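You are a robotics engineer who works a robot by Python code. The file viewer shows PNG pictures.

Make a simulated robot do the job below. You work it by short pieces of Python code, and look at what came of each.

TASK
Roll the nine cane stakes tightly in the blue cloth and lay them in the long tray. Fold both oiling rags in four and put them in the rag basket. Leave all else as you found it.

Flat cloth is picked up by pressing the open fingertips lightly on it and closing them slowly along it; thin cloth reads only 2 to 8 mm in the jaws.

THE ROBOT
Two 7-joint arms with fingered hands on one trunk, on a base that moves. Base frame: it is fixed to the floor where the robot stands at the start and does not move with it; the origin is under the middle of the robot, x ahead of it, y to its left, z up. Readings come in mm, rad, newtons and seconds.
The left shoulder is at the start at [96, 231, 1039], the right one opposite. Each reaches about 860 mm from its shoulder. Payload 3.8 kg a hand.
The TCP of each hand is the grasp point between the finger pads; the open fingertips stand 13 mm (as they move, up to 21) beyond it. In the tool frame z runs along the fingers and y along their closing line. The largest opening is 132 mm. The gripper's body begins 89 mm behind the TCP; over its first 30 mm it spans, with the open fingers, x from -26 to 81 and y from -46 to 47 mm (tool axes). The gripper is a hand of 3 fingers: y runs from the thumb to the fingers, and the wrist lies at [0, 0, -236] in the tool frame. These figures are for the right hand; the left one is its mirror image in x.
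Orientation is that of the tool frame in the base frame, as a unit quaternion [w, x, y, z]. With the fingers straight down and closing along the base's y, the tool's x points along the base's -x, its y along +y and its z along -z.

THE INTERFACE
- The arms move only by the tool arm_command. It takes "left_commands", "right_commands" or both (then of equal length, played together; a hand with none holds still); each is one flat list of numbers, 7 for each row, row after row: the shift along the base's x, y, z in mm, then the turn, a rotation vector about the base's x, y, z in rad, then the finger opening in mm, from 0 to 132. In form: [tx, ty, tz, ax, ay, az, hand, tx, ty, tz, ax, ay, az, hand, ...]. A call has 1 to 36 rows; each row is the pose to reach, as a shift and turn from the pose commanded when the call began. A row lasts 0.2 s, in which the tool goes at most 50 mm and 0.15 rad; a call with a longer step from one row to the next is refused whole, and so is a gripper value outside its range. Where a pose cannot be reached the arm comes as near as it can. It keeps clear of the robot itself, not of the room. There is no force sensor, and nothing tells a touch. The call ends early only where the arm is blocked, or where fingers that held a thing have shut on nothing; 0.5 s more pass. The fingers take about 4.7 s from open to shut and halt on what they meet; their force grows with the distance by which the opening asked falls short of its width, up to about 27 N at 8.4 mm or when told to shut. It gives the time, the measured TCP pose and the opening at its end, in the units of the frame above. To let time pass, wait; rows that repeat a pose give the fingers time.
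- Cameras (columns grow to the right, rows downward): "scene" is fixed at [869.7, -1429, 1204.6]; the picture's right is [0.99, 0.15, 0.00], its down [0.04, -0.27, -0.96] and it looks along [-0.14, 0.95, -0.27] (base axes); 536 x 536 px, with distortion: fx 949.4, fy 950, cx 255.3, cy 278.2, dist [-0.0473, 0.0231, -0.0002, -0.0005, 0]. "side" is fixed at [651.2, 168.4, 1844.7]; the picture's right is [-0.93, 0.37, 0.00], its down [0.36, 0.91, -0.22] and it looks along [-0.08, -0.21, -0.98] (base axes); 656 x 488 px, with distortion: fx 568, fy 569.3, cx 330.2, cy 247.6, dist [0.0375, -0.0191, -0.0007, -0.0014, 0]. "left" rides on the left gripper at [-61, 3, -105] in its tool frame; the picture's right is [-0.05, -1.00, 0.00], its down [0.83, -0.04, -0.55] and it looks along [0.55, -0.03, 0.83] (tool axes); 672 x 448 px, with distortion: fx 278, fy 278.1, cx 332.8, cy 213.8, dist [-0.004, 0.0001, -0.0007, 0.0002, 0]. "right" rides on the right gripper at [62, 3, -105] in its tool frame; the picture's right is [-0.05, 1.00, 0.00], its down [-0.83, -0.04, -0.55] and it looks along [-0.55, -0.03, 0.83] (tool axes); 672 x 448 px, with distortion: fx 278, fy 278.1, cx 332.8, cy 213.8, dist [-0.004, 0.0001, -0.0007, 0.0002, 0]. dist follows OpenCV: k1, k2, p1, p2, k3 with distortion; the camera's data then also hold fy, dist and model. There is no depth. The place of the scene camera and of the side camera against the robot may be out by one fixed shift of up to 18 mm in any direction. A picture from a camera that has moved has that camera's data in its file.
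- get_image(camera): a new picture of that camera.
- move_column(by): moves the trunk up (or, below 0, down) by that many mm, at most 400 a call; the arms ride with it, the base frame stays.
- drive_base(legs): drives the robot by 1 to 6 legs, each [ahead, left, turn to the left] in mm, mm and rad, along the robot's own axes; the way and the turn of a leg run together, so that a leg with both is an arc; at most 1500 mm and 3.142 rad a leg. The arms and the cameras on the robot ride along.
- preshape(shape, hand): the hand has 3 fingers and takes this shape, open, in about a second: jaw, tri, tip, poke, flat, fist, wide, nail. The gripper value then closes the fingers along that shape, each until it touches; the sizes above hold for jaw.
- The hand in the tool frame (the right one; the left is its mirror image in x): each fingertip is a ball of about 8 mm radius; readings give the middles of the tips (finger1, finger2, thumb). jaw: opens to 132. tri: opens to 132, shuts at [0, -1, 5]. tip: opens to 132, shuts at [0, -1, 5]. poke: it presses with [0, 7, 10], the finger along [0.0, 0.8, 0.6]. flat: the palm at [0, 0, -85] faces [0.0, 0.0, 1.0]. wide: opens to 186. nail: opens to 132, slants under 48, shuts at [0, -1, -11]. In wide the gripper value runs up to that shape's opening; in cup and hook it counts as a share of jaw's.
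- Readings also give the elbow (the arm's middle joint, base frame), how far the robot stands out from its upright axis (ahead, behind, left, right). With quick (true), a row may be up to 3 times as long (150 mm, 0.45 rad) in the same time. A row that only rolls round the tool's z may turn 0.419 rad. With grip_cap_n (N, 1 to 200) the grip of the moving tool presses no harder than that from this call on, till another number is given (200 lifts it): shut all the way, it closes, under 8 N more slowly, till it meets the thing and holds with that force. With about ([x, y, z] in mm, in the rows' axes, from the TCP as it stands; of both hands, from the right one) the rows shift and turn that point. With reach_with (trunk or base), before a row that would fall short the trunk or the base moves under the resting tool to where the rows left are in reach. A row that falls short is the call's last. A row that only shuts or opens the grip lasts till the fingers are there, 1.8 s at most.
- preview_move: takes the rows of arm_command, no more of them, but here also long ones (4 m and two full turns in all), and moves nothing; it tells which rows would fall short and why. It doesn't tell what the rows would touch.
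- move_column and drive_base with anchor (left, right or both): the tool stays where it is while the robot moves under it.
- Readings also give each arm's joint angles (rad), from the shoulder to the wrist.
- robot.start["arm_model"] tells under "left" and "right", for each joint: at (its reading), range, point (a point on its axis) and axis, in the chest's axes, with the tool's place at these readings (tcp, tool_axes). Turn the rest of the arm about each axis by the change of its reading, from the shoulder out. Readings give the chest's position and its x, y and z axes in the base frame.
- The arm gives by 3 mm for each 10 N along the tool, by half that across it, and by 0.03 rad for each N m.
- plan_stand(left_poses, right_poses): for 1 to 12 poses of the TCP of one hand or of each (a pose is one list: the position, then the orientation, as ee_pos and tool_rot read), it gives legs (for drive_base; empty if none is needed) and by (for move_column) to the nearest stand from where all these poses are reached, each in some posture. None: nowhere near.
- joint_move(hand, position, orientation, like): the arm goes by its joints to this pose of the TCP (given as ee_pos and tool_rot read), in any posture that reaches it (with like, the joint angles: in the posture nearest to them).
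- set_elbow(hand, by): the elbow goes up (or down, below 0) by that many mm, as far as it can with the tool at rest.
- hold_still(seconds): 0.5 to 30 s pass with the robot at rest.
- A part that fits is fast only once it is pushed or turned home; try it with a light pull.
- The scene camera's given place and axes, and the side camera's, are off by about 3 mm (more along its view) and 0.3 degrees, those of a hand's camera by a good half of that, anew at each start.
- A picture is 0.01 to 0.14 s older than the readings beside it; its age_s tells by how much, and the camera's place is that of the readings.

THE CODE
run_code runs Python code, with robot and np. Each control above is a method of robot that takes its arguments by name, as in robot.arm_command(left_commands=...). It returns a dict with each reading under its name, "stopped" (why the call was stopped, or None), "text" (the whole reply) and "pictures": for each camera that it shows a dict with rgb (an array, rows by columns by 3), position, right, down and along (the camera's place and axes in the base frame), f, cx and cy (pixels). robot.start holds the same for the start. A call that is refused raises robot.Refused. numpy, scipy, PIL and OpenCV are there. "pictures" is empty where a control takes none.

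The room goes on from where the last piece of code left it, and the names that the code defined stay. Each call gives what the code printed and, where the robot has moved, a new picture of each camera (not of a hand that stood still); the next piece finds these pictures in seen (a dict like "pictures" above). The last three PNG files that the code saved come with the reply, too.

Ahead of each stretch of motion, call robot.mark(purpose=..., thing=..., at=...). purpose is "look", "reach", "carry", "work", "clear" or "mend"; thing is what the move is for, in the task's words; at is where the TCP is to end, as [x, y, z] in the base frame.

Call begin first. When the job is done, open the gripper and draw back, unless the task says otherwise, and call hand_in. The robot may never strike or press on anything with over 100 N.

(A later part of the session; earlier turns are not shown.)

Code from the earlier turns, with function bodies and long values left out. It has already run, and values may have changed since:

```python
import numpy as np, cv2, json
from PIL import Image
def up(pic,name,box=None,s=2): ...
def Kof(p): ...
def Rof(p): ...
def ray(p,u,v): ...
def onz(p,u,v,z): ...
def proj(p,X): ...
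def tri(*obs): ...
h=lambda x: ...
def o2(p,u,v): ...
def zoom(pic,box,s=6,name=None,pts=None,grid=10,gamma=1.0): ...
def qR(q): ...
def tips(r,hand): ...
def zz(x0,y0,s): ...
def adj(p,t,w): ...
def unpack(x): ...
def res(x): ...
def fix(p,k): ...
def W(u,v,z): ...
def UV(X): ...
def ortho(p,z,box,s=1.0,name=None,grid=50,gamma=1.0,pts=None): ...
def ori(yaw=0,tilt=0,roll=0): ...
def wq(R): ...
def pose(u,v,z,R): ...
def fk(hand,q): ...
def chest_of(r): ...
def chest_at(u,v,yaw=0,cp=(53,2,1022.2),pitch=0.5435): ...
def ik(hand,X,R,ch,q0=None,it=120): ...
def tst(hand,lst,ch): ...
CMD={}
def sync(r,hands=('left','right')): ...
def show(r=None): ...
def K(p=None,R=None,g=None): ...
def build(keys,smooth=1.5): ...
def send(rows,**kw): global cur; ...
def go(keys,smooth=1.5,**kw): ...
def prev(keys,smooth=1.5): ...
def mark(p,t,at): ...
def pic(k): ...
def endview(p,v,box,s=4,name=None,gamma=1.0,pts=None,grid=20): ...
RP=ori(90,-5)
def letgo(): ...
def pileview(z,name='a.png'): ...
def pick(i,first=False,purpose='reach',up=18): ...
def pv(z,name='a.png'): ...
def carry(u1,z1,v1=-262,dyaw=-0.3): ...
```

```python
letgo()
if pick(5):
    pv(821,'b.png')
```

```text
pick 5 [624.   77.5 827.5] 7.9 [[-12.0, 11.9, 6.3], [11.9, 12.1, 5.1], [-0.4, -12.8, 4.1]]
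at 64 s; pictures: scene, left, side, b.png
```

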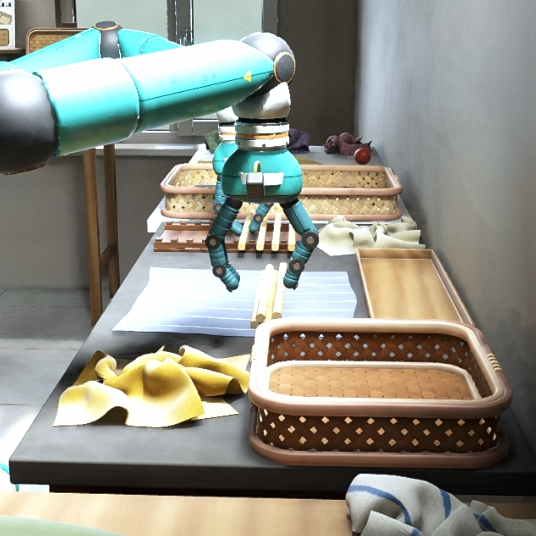

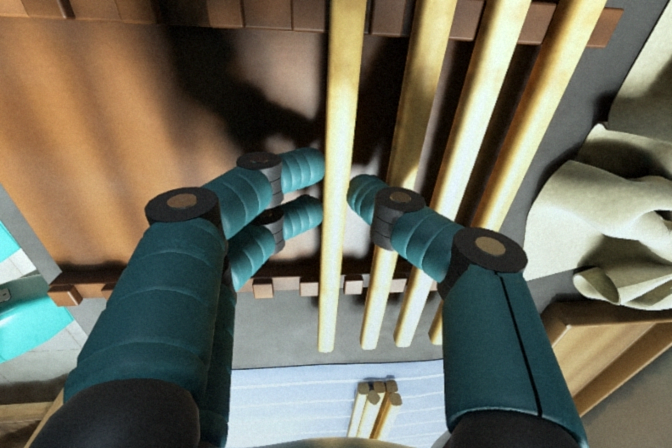

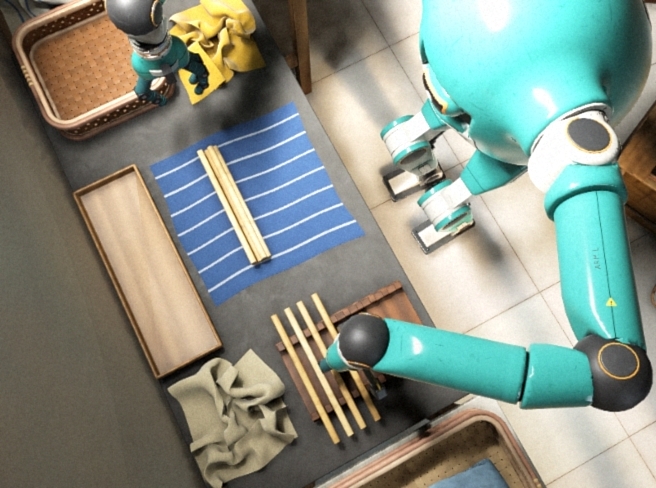

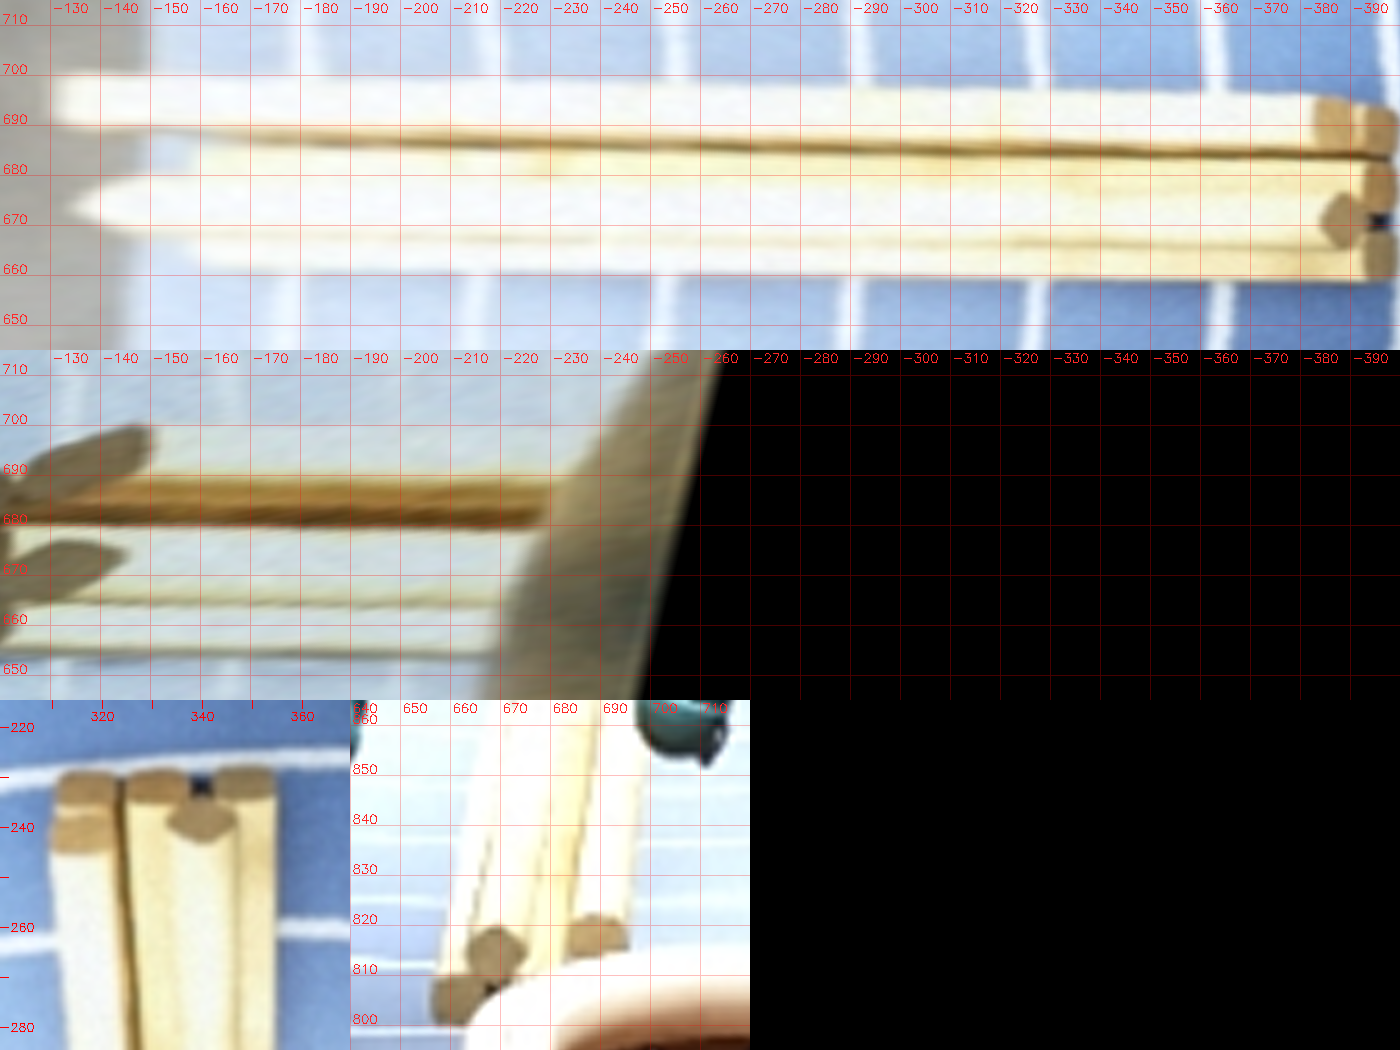

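```python
def pv(z,name='a.png'):
    pr=pic('right');pl=pic('left')
    A=ortho(pr,z,(615,715,-400,-120),4.5,grid=10);B=ortho(pl,z,(615,715,-400,-120),4.5,grid=10)
    Cc=zoom(pr,(300,215,400,285),5);D=endview(pic('scene'),-385,(610,720,795,865),5,grid=10)
    E=np.hstack([Cc,D,np.zeros((350,1260-1050,3),np.uint8)])
    Image.fromarray(np.vstack([A,B,E])).save(name)
if carry(633,819,v1=-262.5,dyaw=-0.6):
    letgo()
    if pick(6): pv(812,'a.png')
```

```text
at [ 633.5 -263.4  818.8] 7.9
pick 6 [650.2  77.3 827.8] 8.6 [[-11.8, 11.9, 5.6], [11.8, 12.7, 5.7], [-0.6, -12.1, 3.5]]
at 73 s; pictures: scene, left, side, a.png
```

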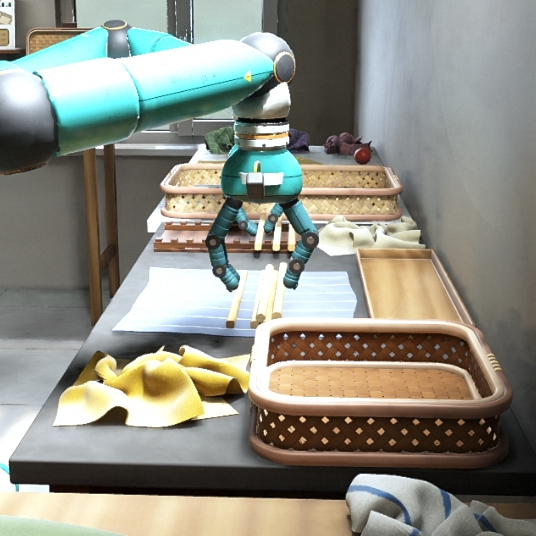

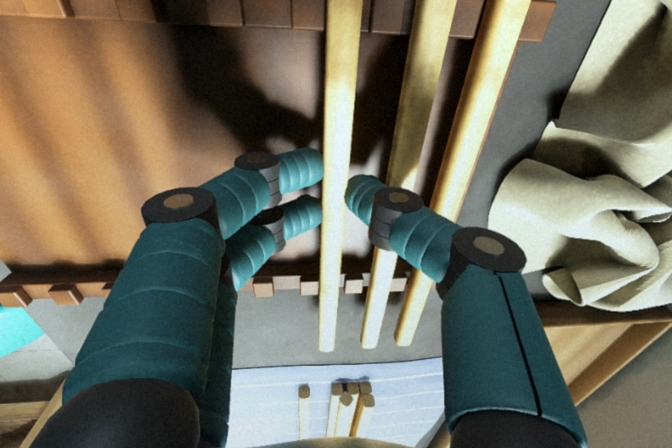

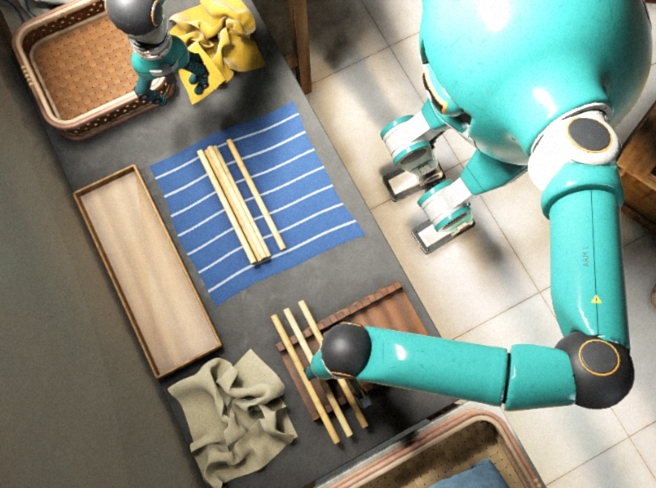

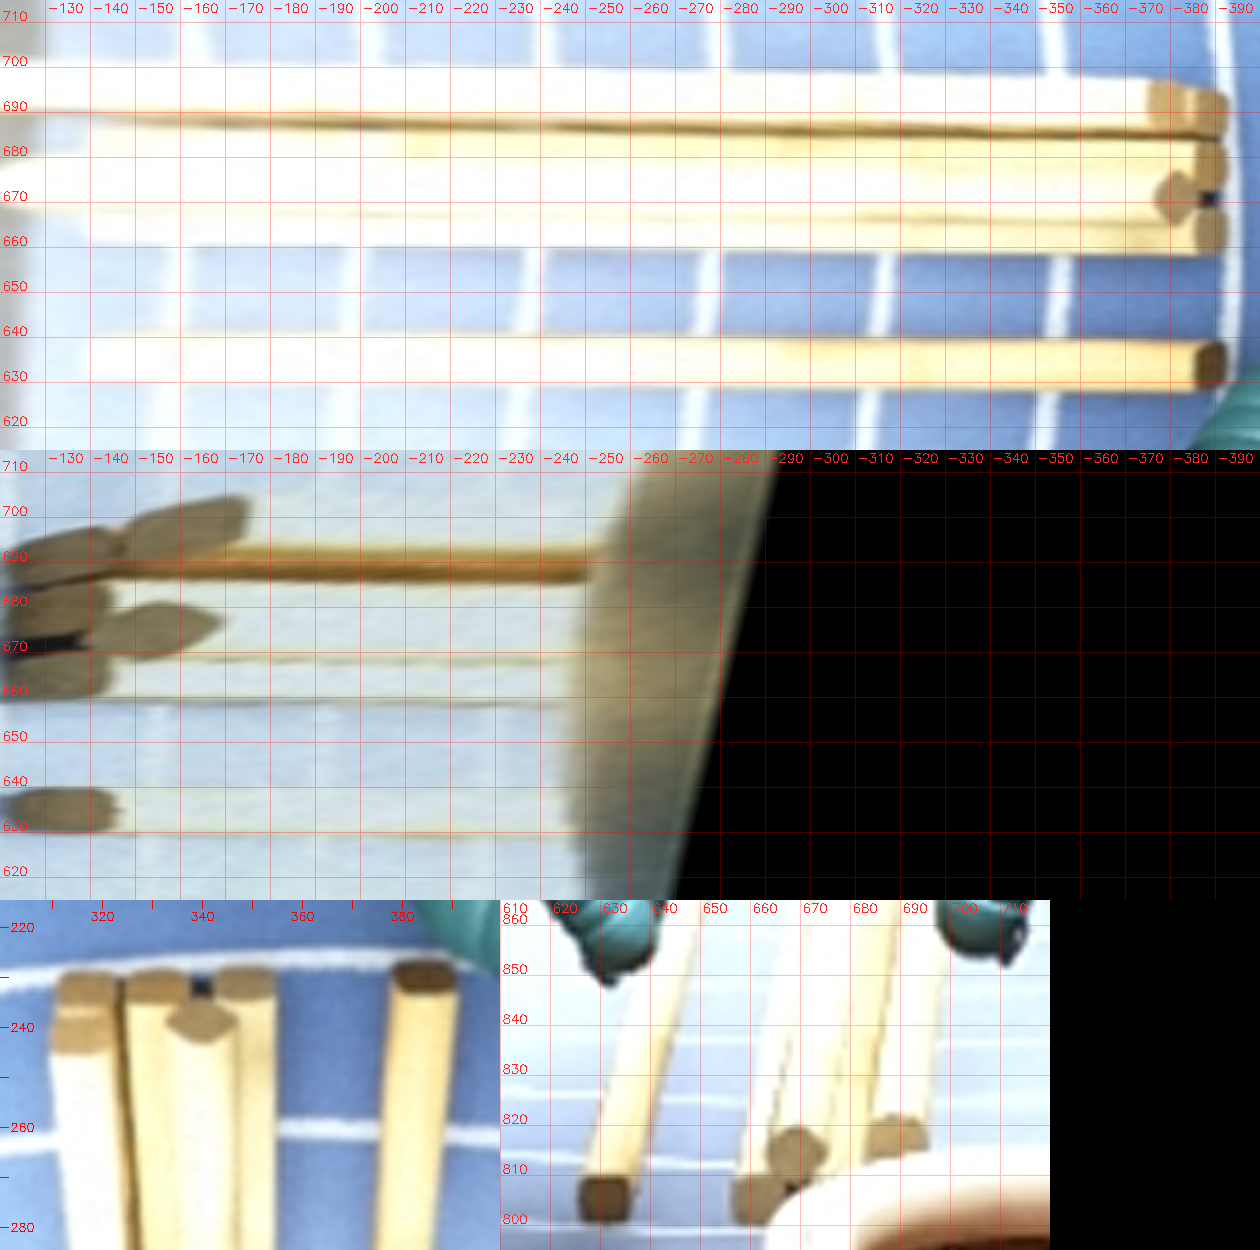

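```python
u=UV(CMD['left'][0])[0];R0=ori(89.5,0);R1=ori(89.5,-5);v1=-263
mark('carry','cane stake',(660,v1,836))
r=go([dict(L=((u,77.5,842),RP,0),v=8),dict(L=((u-3,55,862),RP,0),v=30),dict(L=((606,v1+35,858),R0,0)),dict(L=((601,v1,832),R0,0),v=22),dict(L=((603,v1,819.5),R0,0),v=6),dict(L=((607,v1,819),R0,0),v=4),dict(L=((628.3,v1,819),R0,0),v=4)],smooth=1.2)
show();pv(812,'a.png')
```

```text
left uvz [ 628.8 -263.1  819.4] w 8.6 zax [ 0. -0. -1.] yax [-1.    0.01 -0.  ] tips [[-11.8, 11.9, 5.6], [11.8, 12.7, 5.7], [-0.6, -12.1, 3.5]] q [ 2.37  0.67 -1.7   1.5  -1.23  1.31  1.24] elb [ 511.    3. 1123.]
right uvz [ 674.6 -470.   889.8] w 49.3 zax [ 0.  0. -1.] yax [-1. -0. -0.] tips [[12.0, 33.2, 5.5], [-13.2, 33.1, 4.6], [0.2, -34.5, 3.9]] q [ 2.1   1.2  -1.28  1.56  1.75 -1.67 -2.29] elb [ 459. -674. 1090.]
t 77.3 stopped None
at 77 s; pictures: scene, left, side, a.png
```

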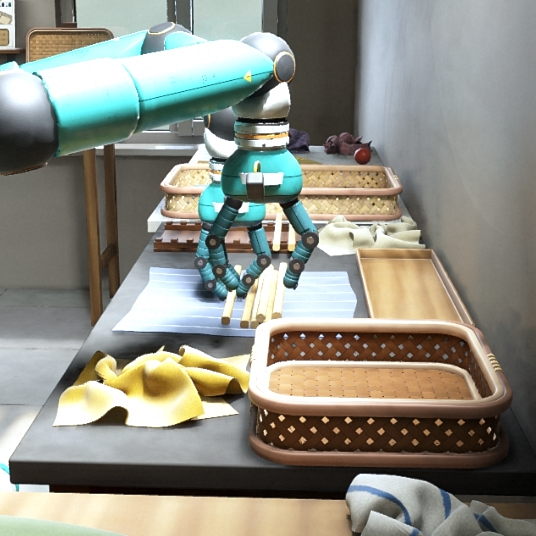

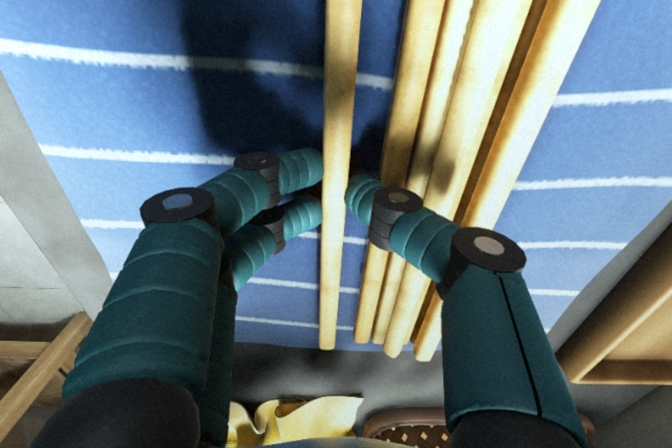

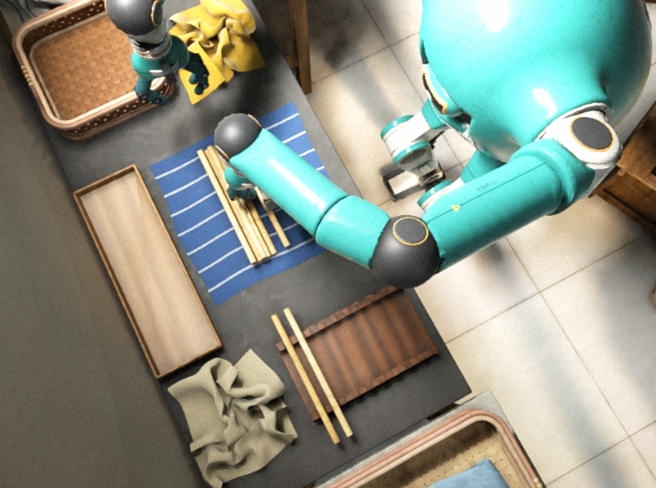

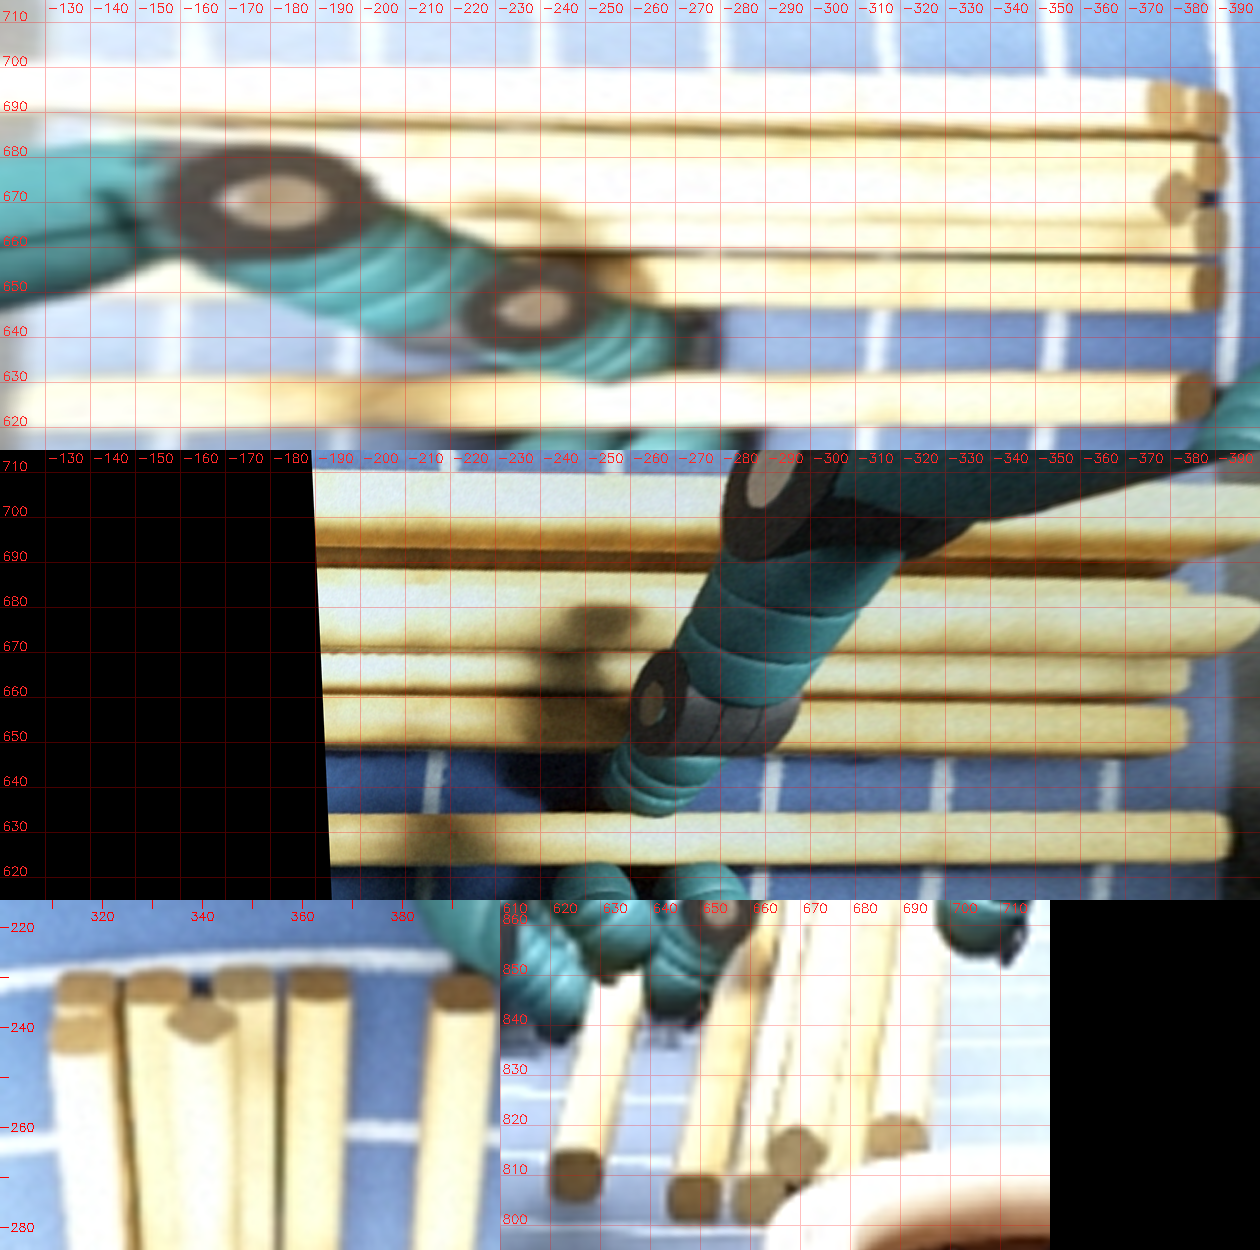

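```python
R1=ori(89.0,-5)
r=go([dict(L=((626,v1,828),R1,0),v=8),dict(L=((640,v1,839),R1,0),v=14),dict(L=((660,v1,838.5),R1,0),v=12),dict(L=((660.3,v1,835.5),R1,0),v=4)],smooth=1.0)
show();pv(832,'a.png')
```

```text
left uvz [ 660.3 -263.5  835.4] w 8.6 zax [ 0.08  0.   -1.  ] yax [-1.    0.02 -0.08] tips [[-11.8, 11.9, 5.6], [11.8, 12.7, 5.7], [-0.6, -12.1, 3.5]] q [ 2.39  0.66 -1.7   1.44 -1.28  1.31  1.2 ] elb [ 5.100e+02 -1.000e+00  1.129e+03]
right uvz [ 674.5 -470.   889.8] w 49.3 zax [ 0.  0. -1.] yax [-1. -0. -0.] tips [[12.0, 33.2, 5.5], [-13.2, 33.1, 4.6], [0.2, -34.5, 3.9]] q [ 2.1   1.2  -1.28  1.56  1.75 -1.67 -2.29] elb [ 459. -674. 1090.]
t 78.8 stopped None
at 79 s; pictures: scene, left, side, a.png
```

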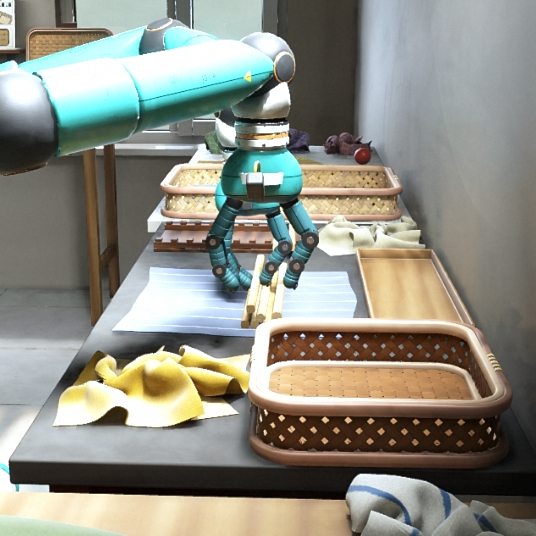

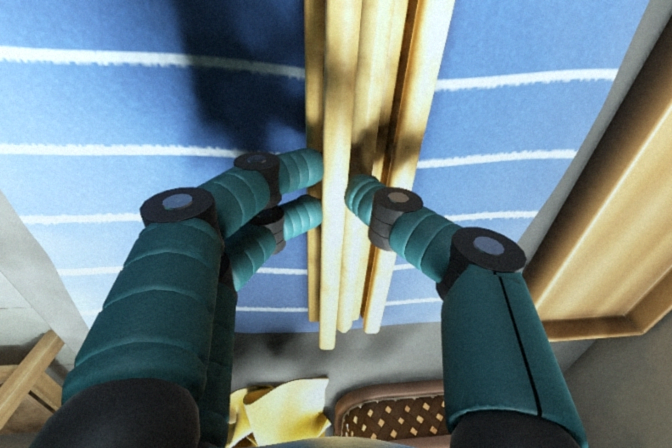

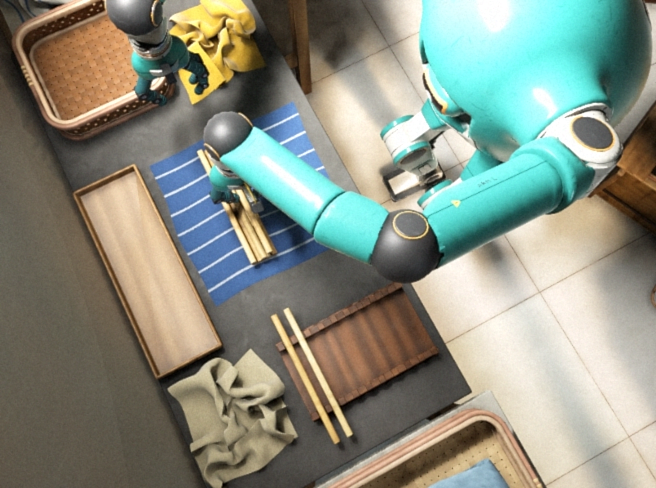

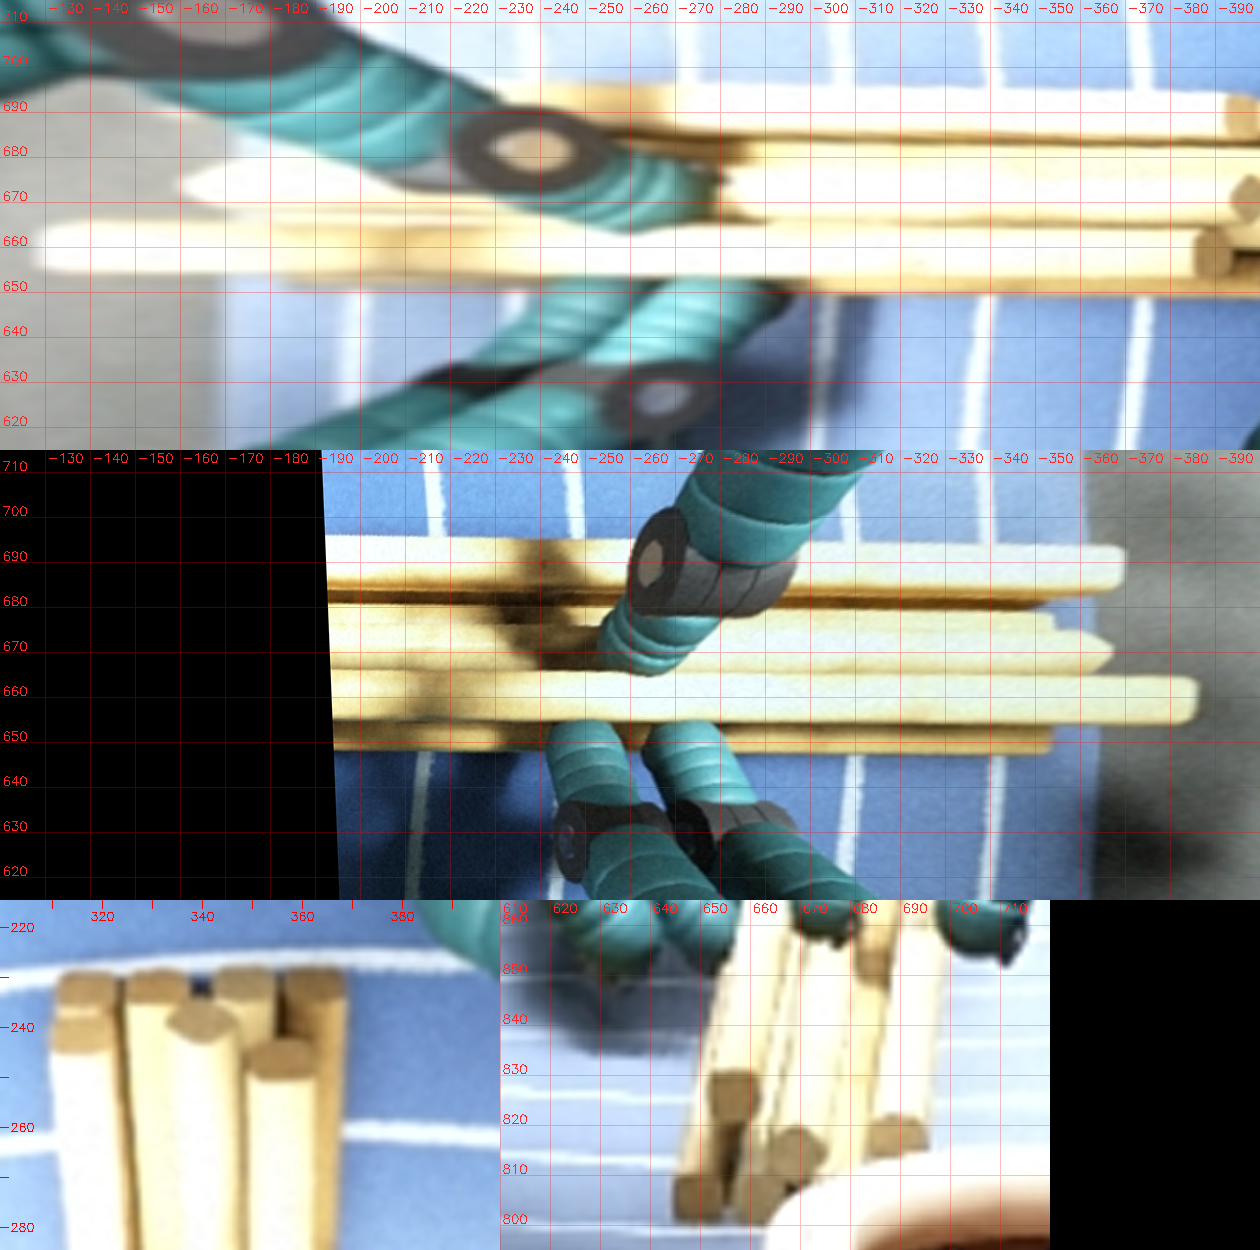

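```python
letgo()
if pick(7): pv(818,'a.png')
```

```text
pick 7 [675.9  77.2 827.7] 8.6 [[-11.5, 11.9, 5.4], [12.2, 12.2, 5.1], [0.9, -13.3, 3.7]]
at 84 s; pictures: scene, left, side, a.png
```

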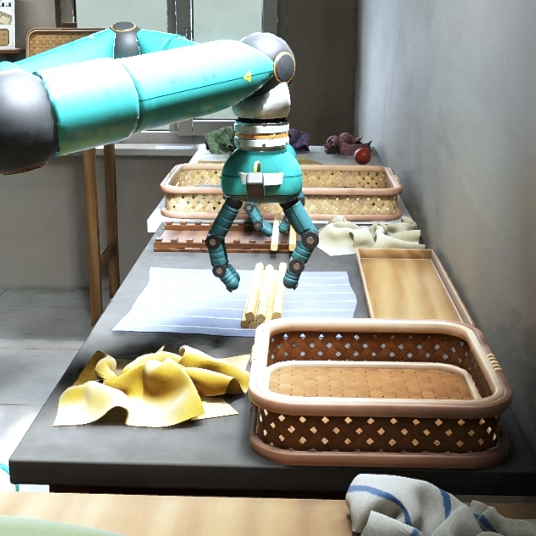

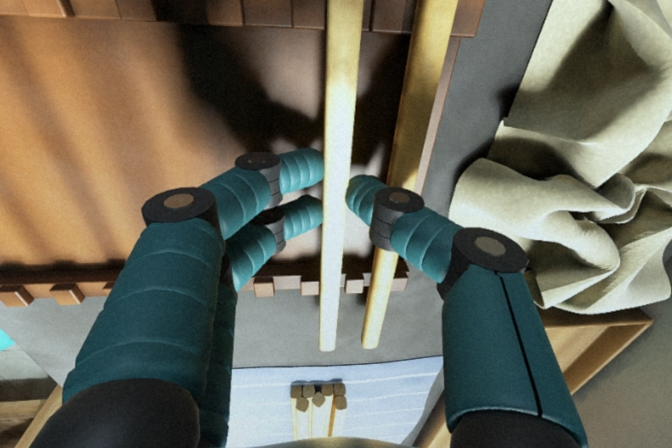

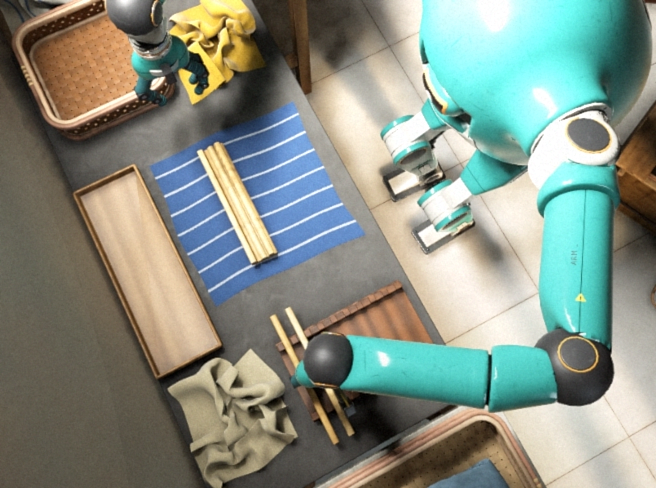

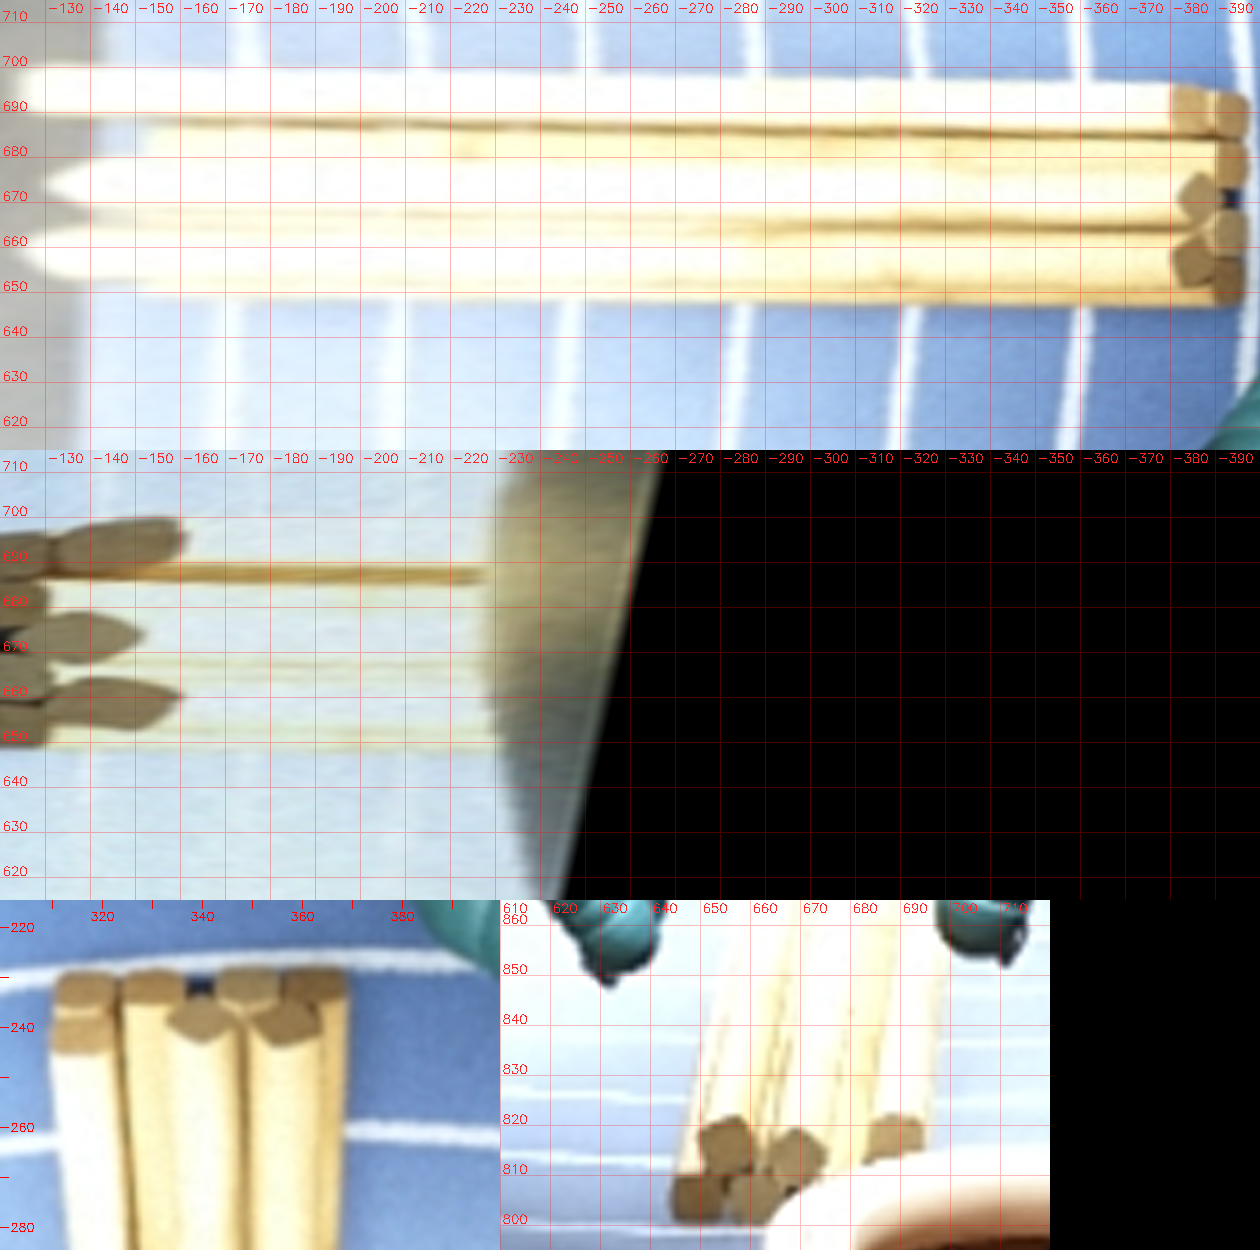

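```python
if carry(682,838.6,v1=-263,dyaw=-0.8): pv(835,'a.png')
```

```text
at [ 682.6 -263.9  839. ] 6.8
at 87 s; pictures: scene, left, side, a.png
```

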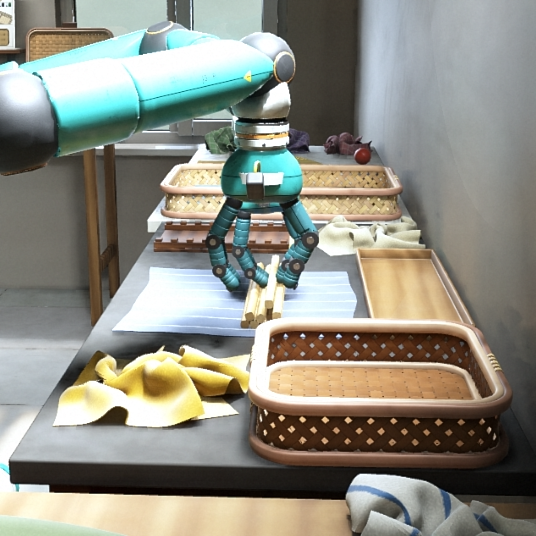

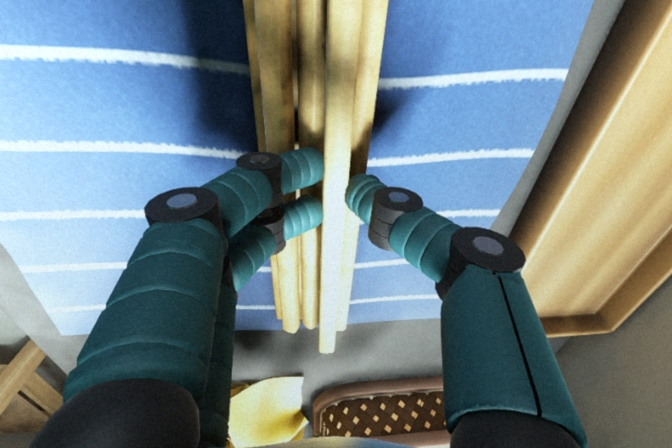

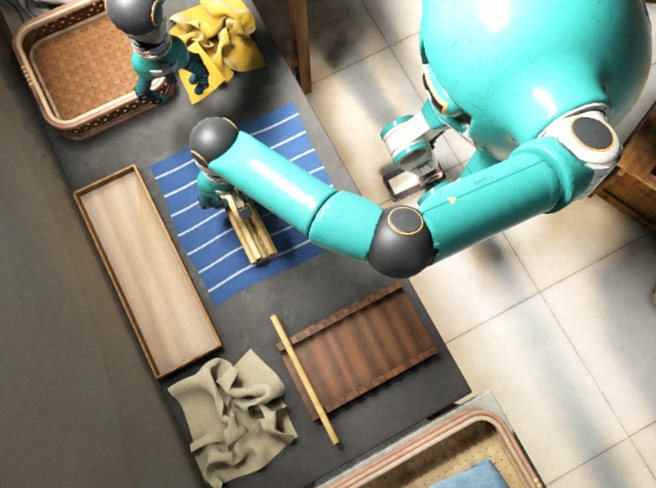

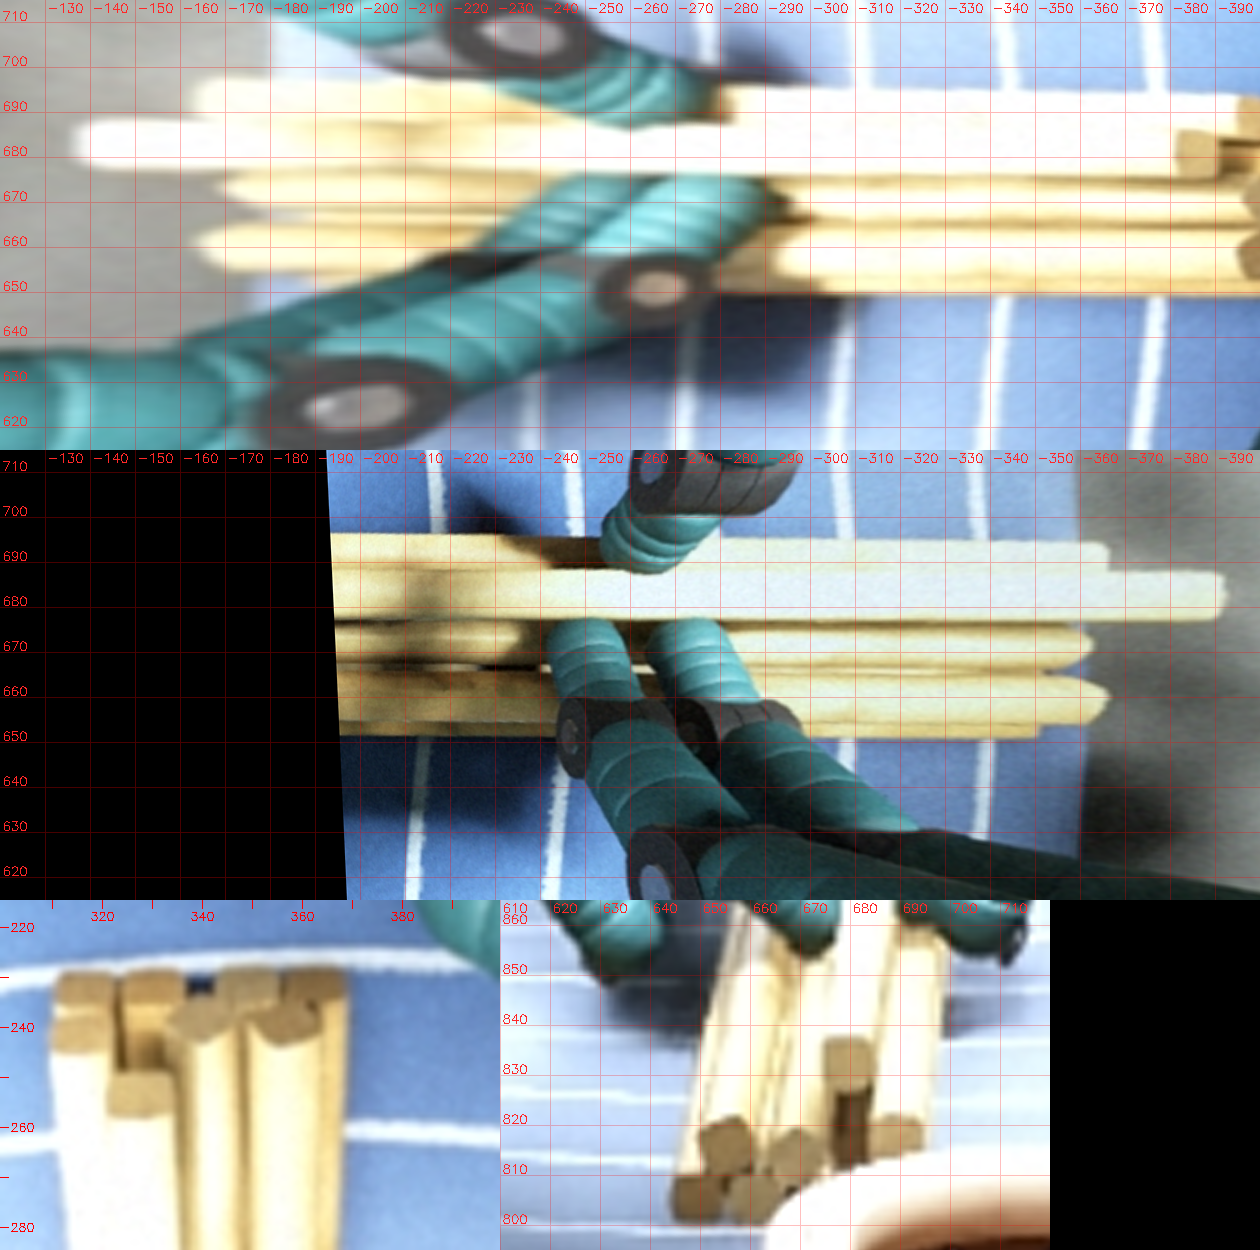

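```python
p=UV(CMD['left'][0]);mark('clear','cane stake',p+[0,0,18])
go([dict(L=(p+[-0.6,0,-1.2],None,0),n=1),dict(L=(None,None,15.5),n=2.5)],smooth=0)
if pick(8): pv(820,'a.png')
```

```text
pick 8 [702.1  77.3 827.3] 7.9 [[-11.4, 11.6, 4.7], [11.5, 11.9, 5.1], [0.3, -13.1, 4.8]]
at 93 s; pictures: scene, left, side, a.png
```

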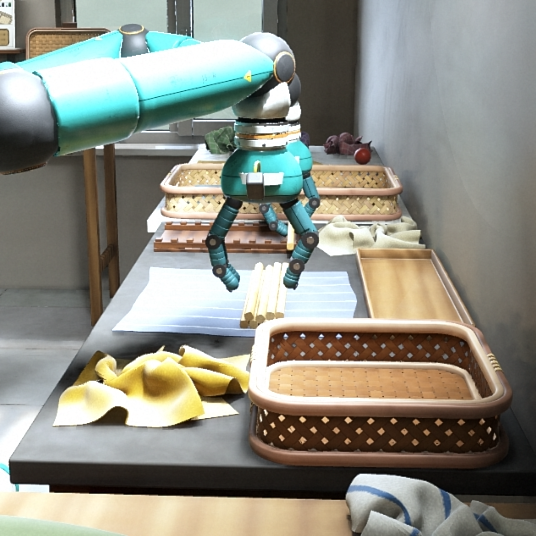

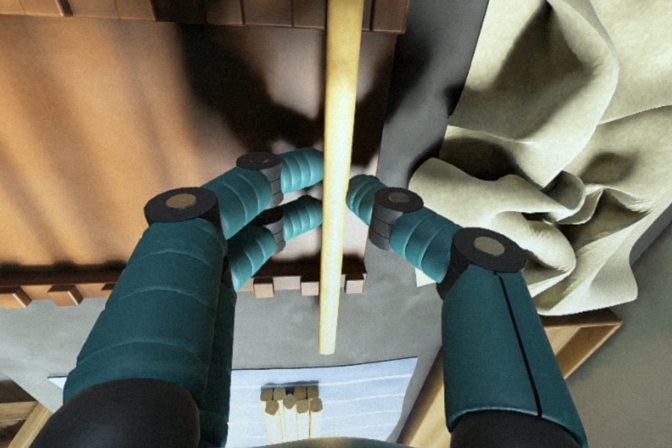

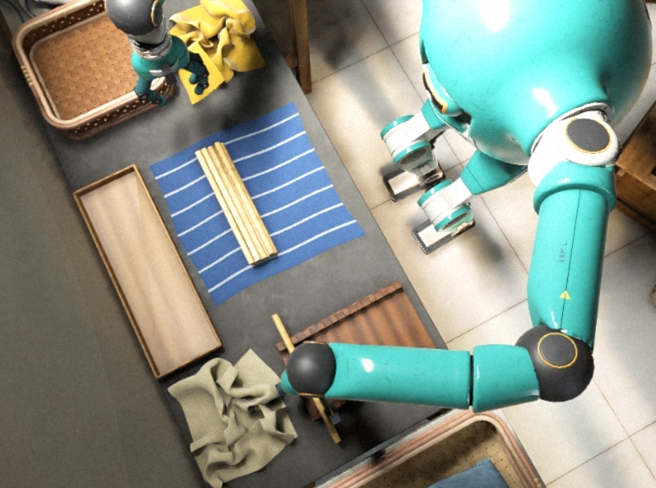

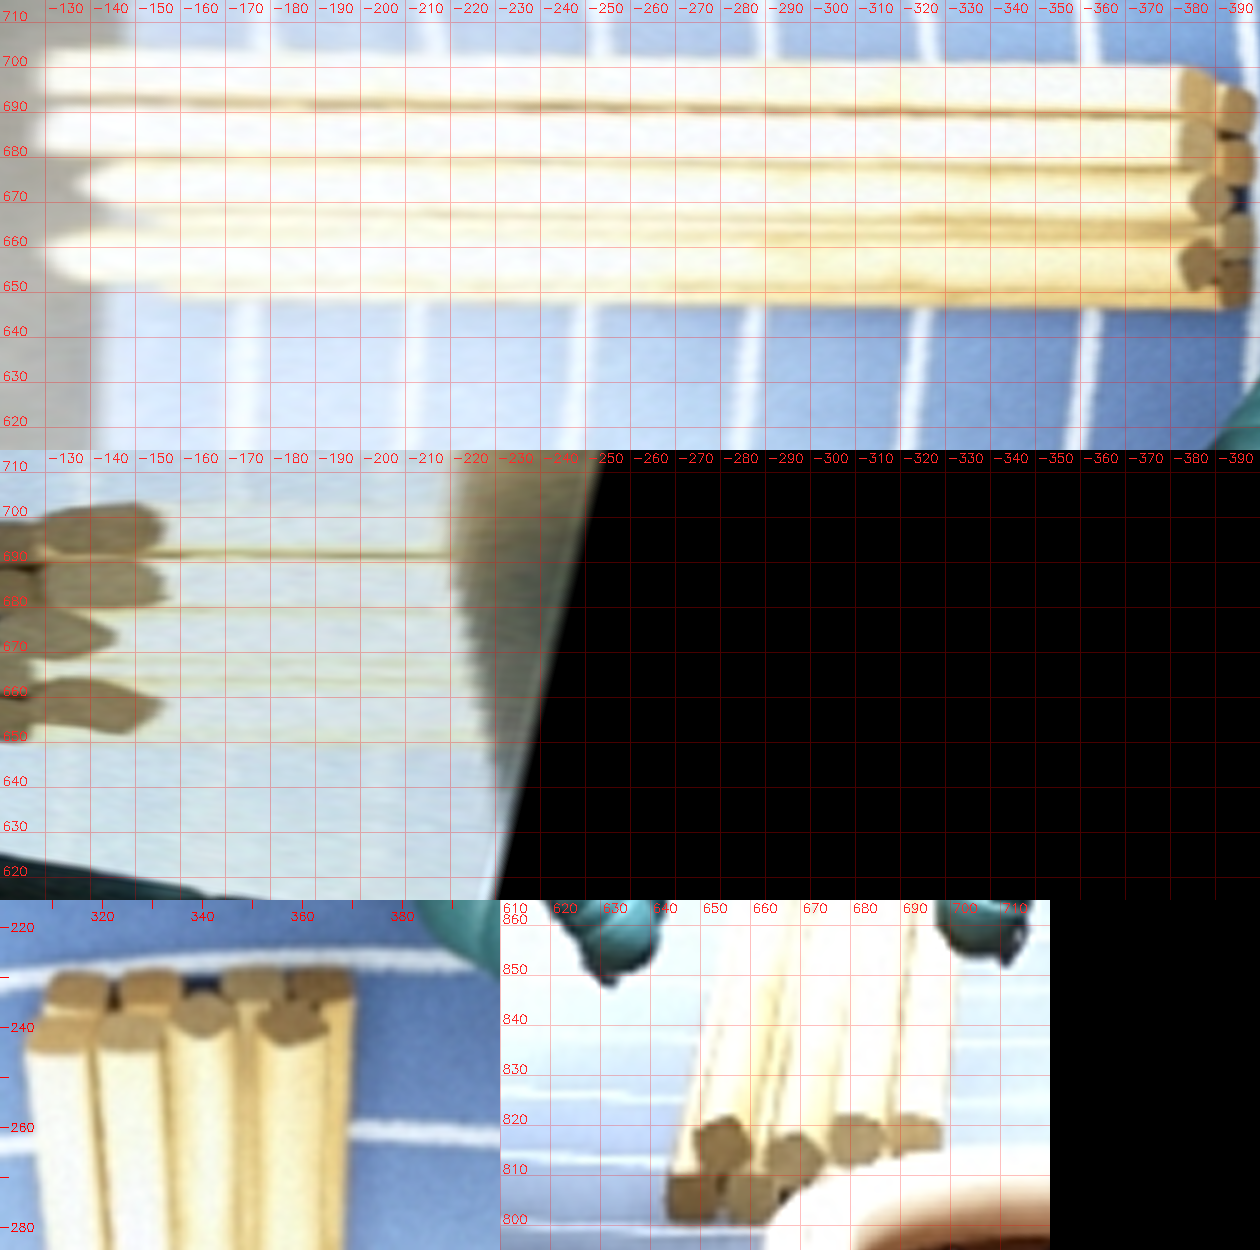

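```python
if carry(684,838.3,v1=-263,dyaw=-0.9): pv(835,'a.png')
```

```text
at [ 684.3 -263.7  838.1] 7.9
at 96 s; pictures: scene, left, side, a.png
```

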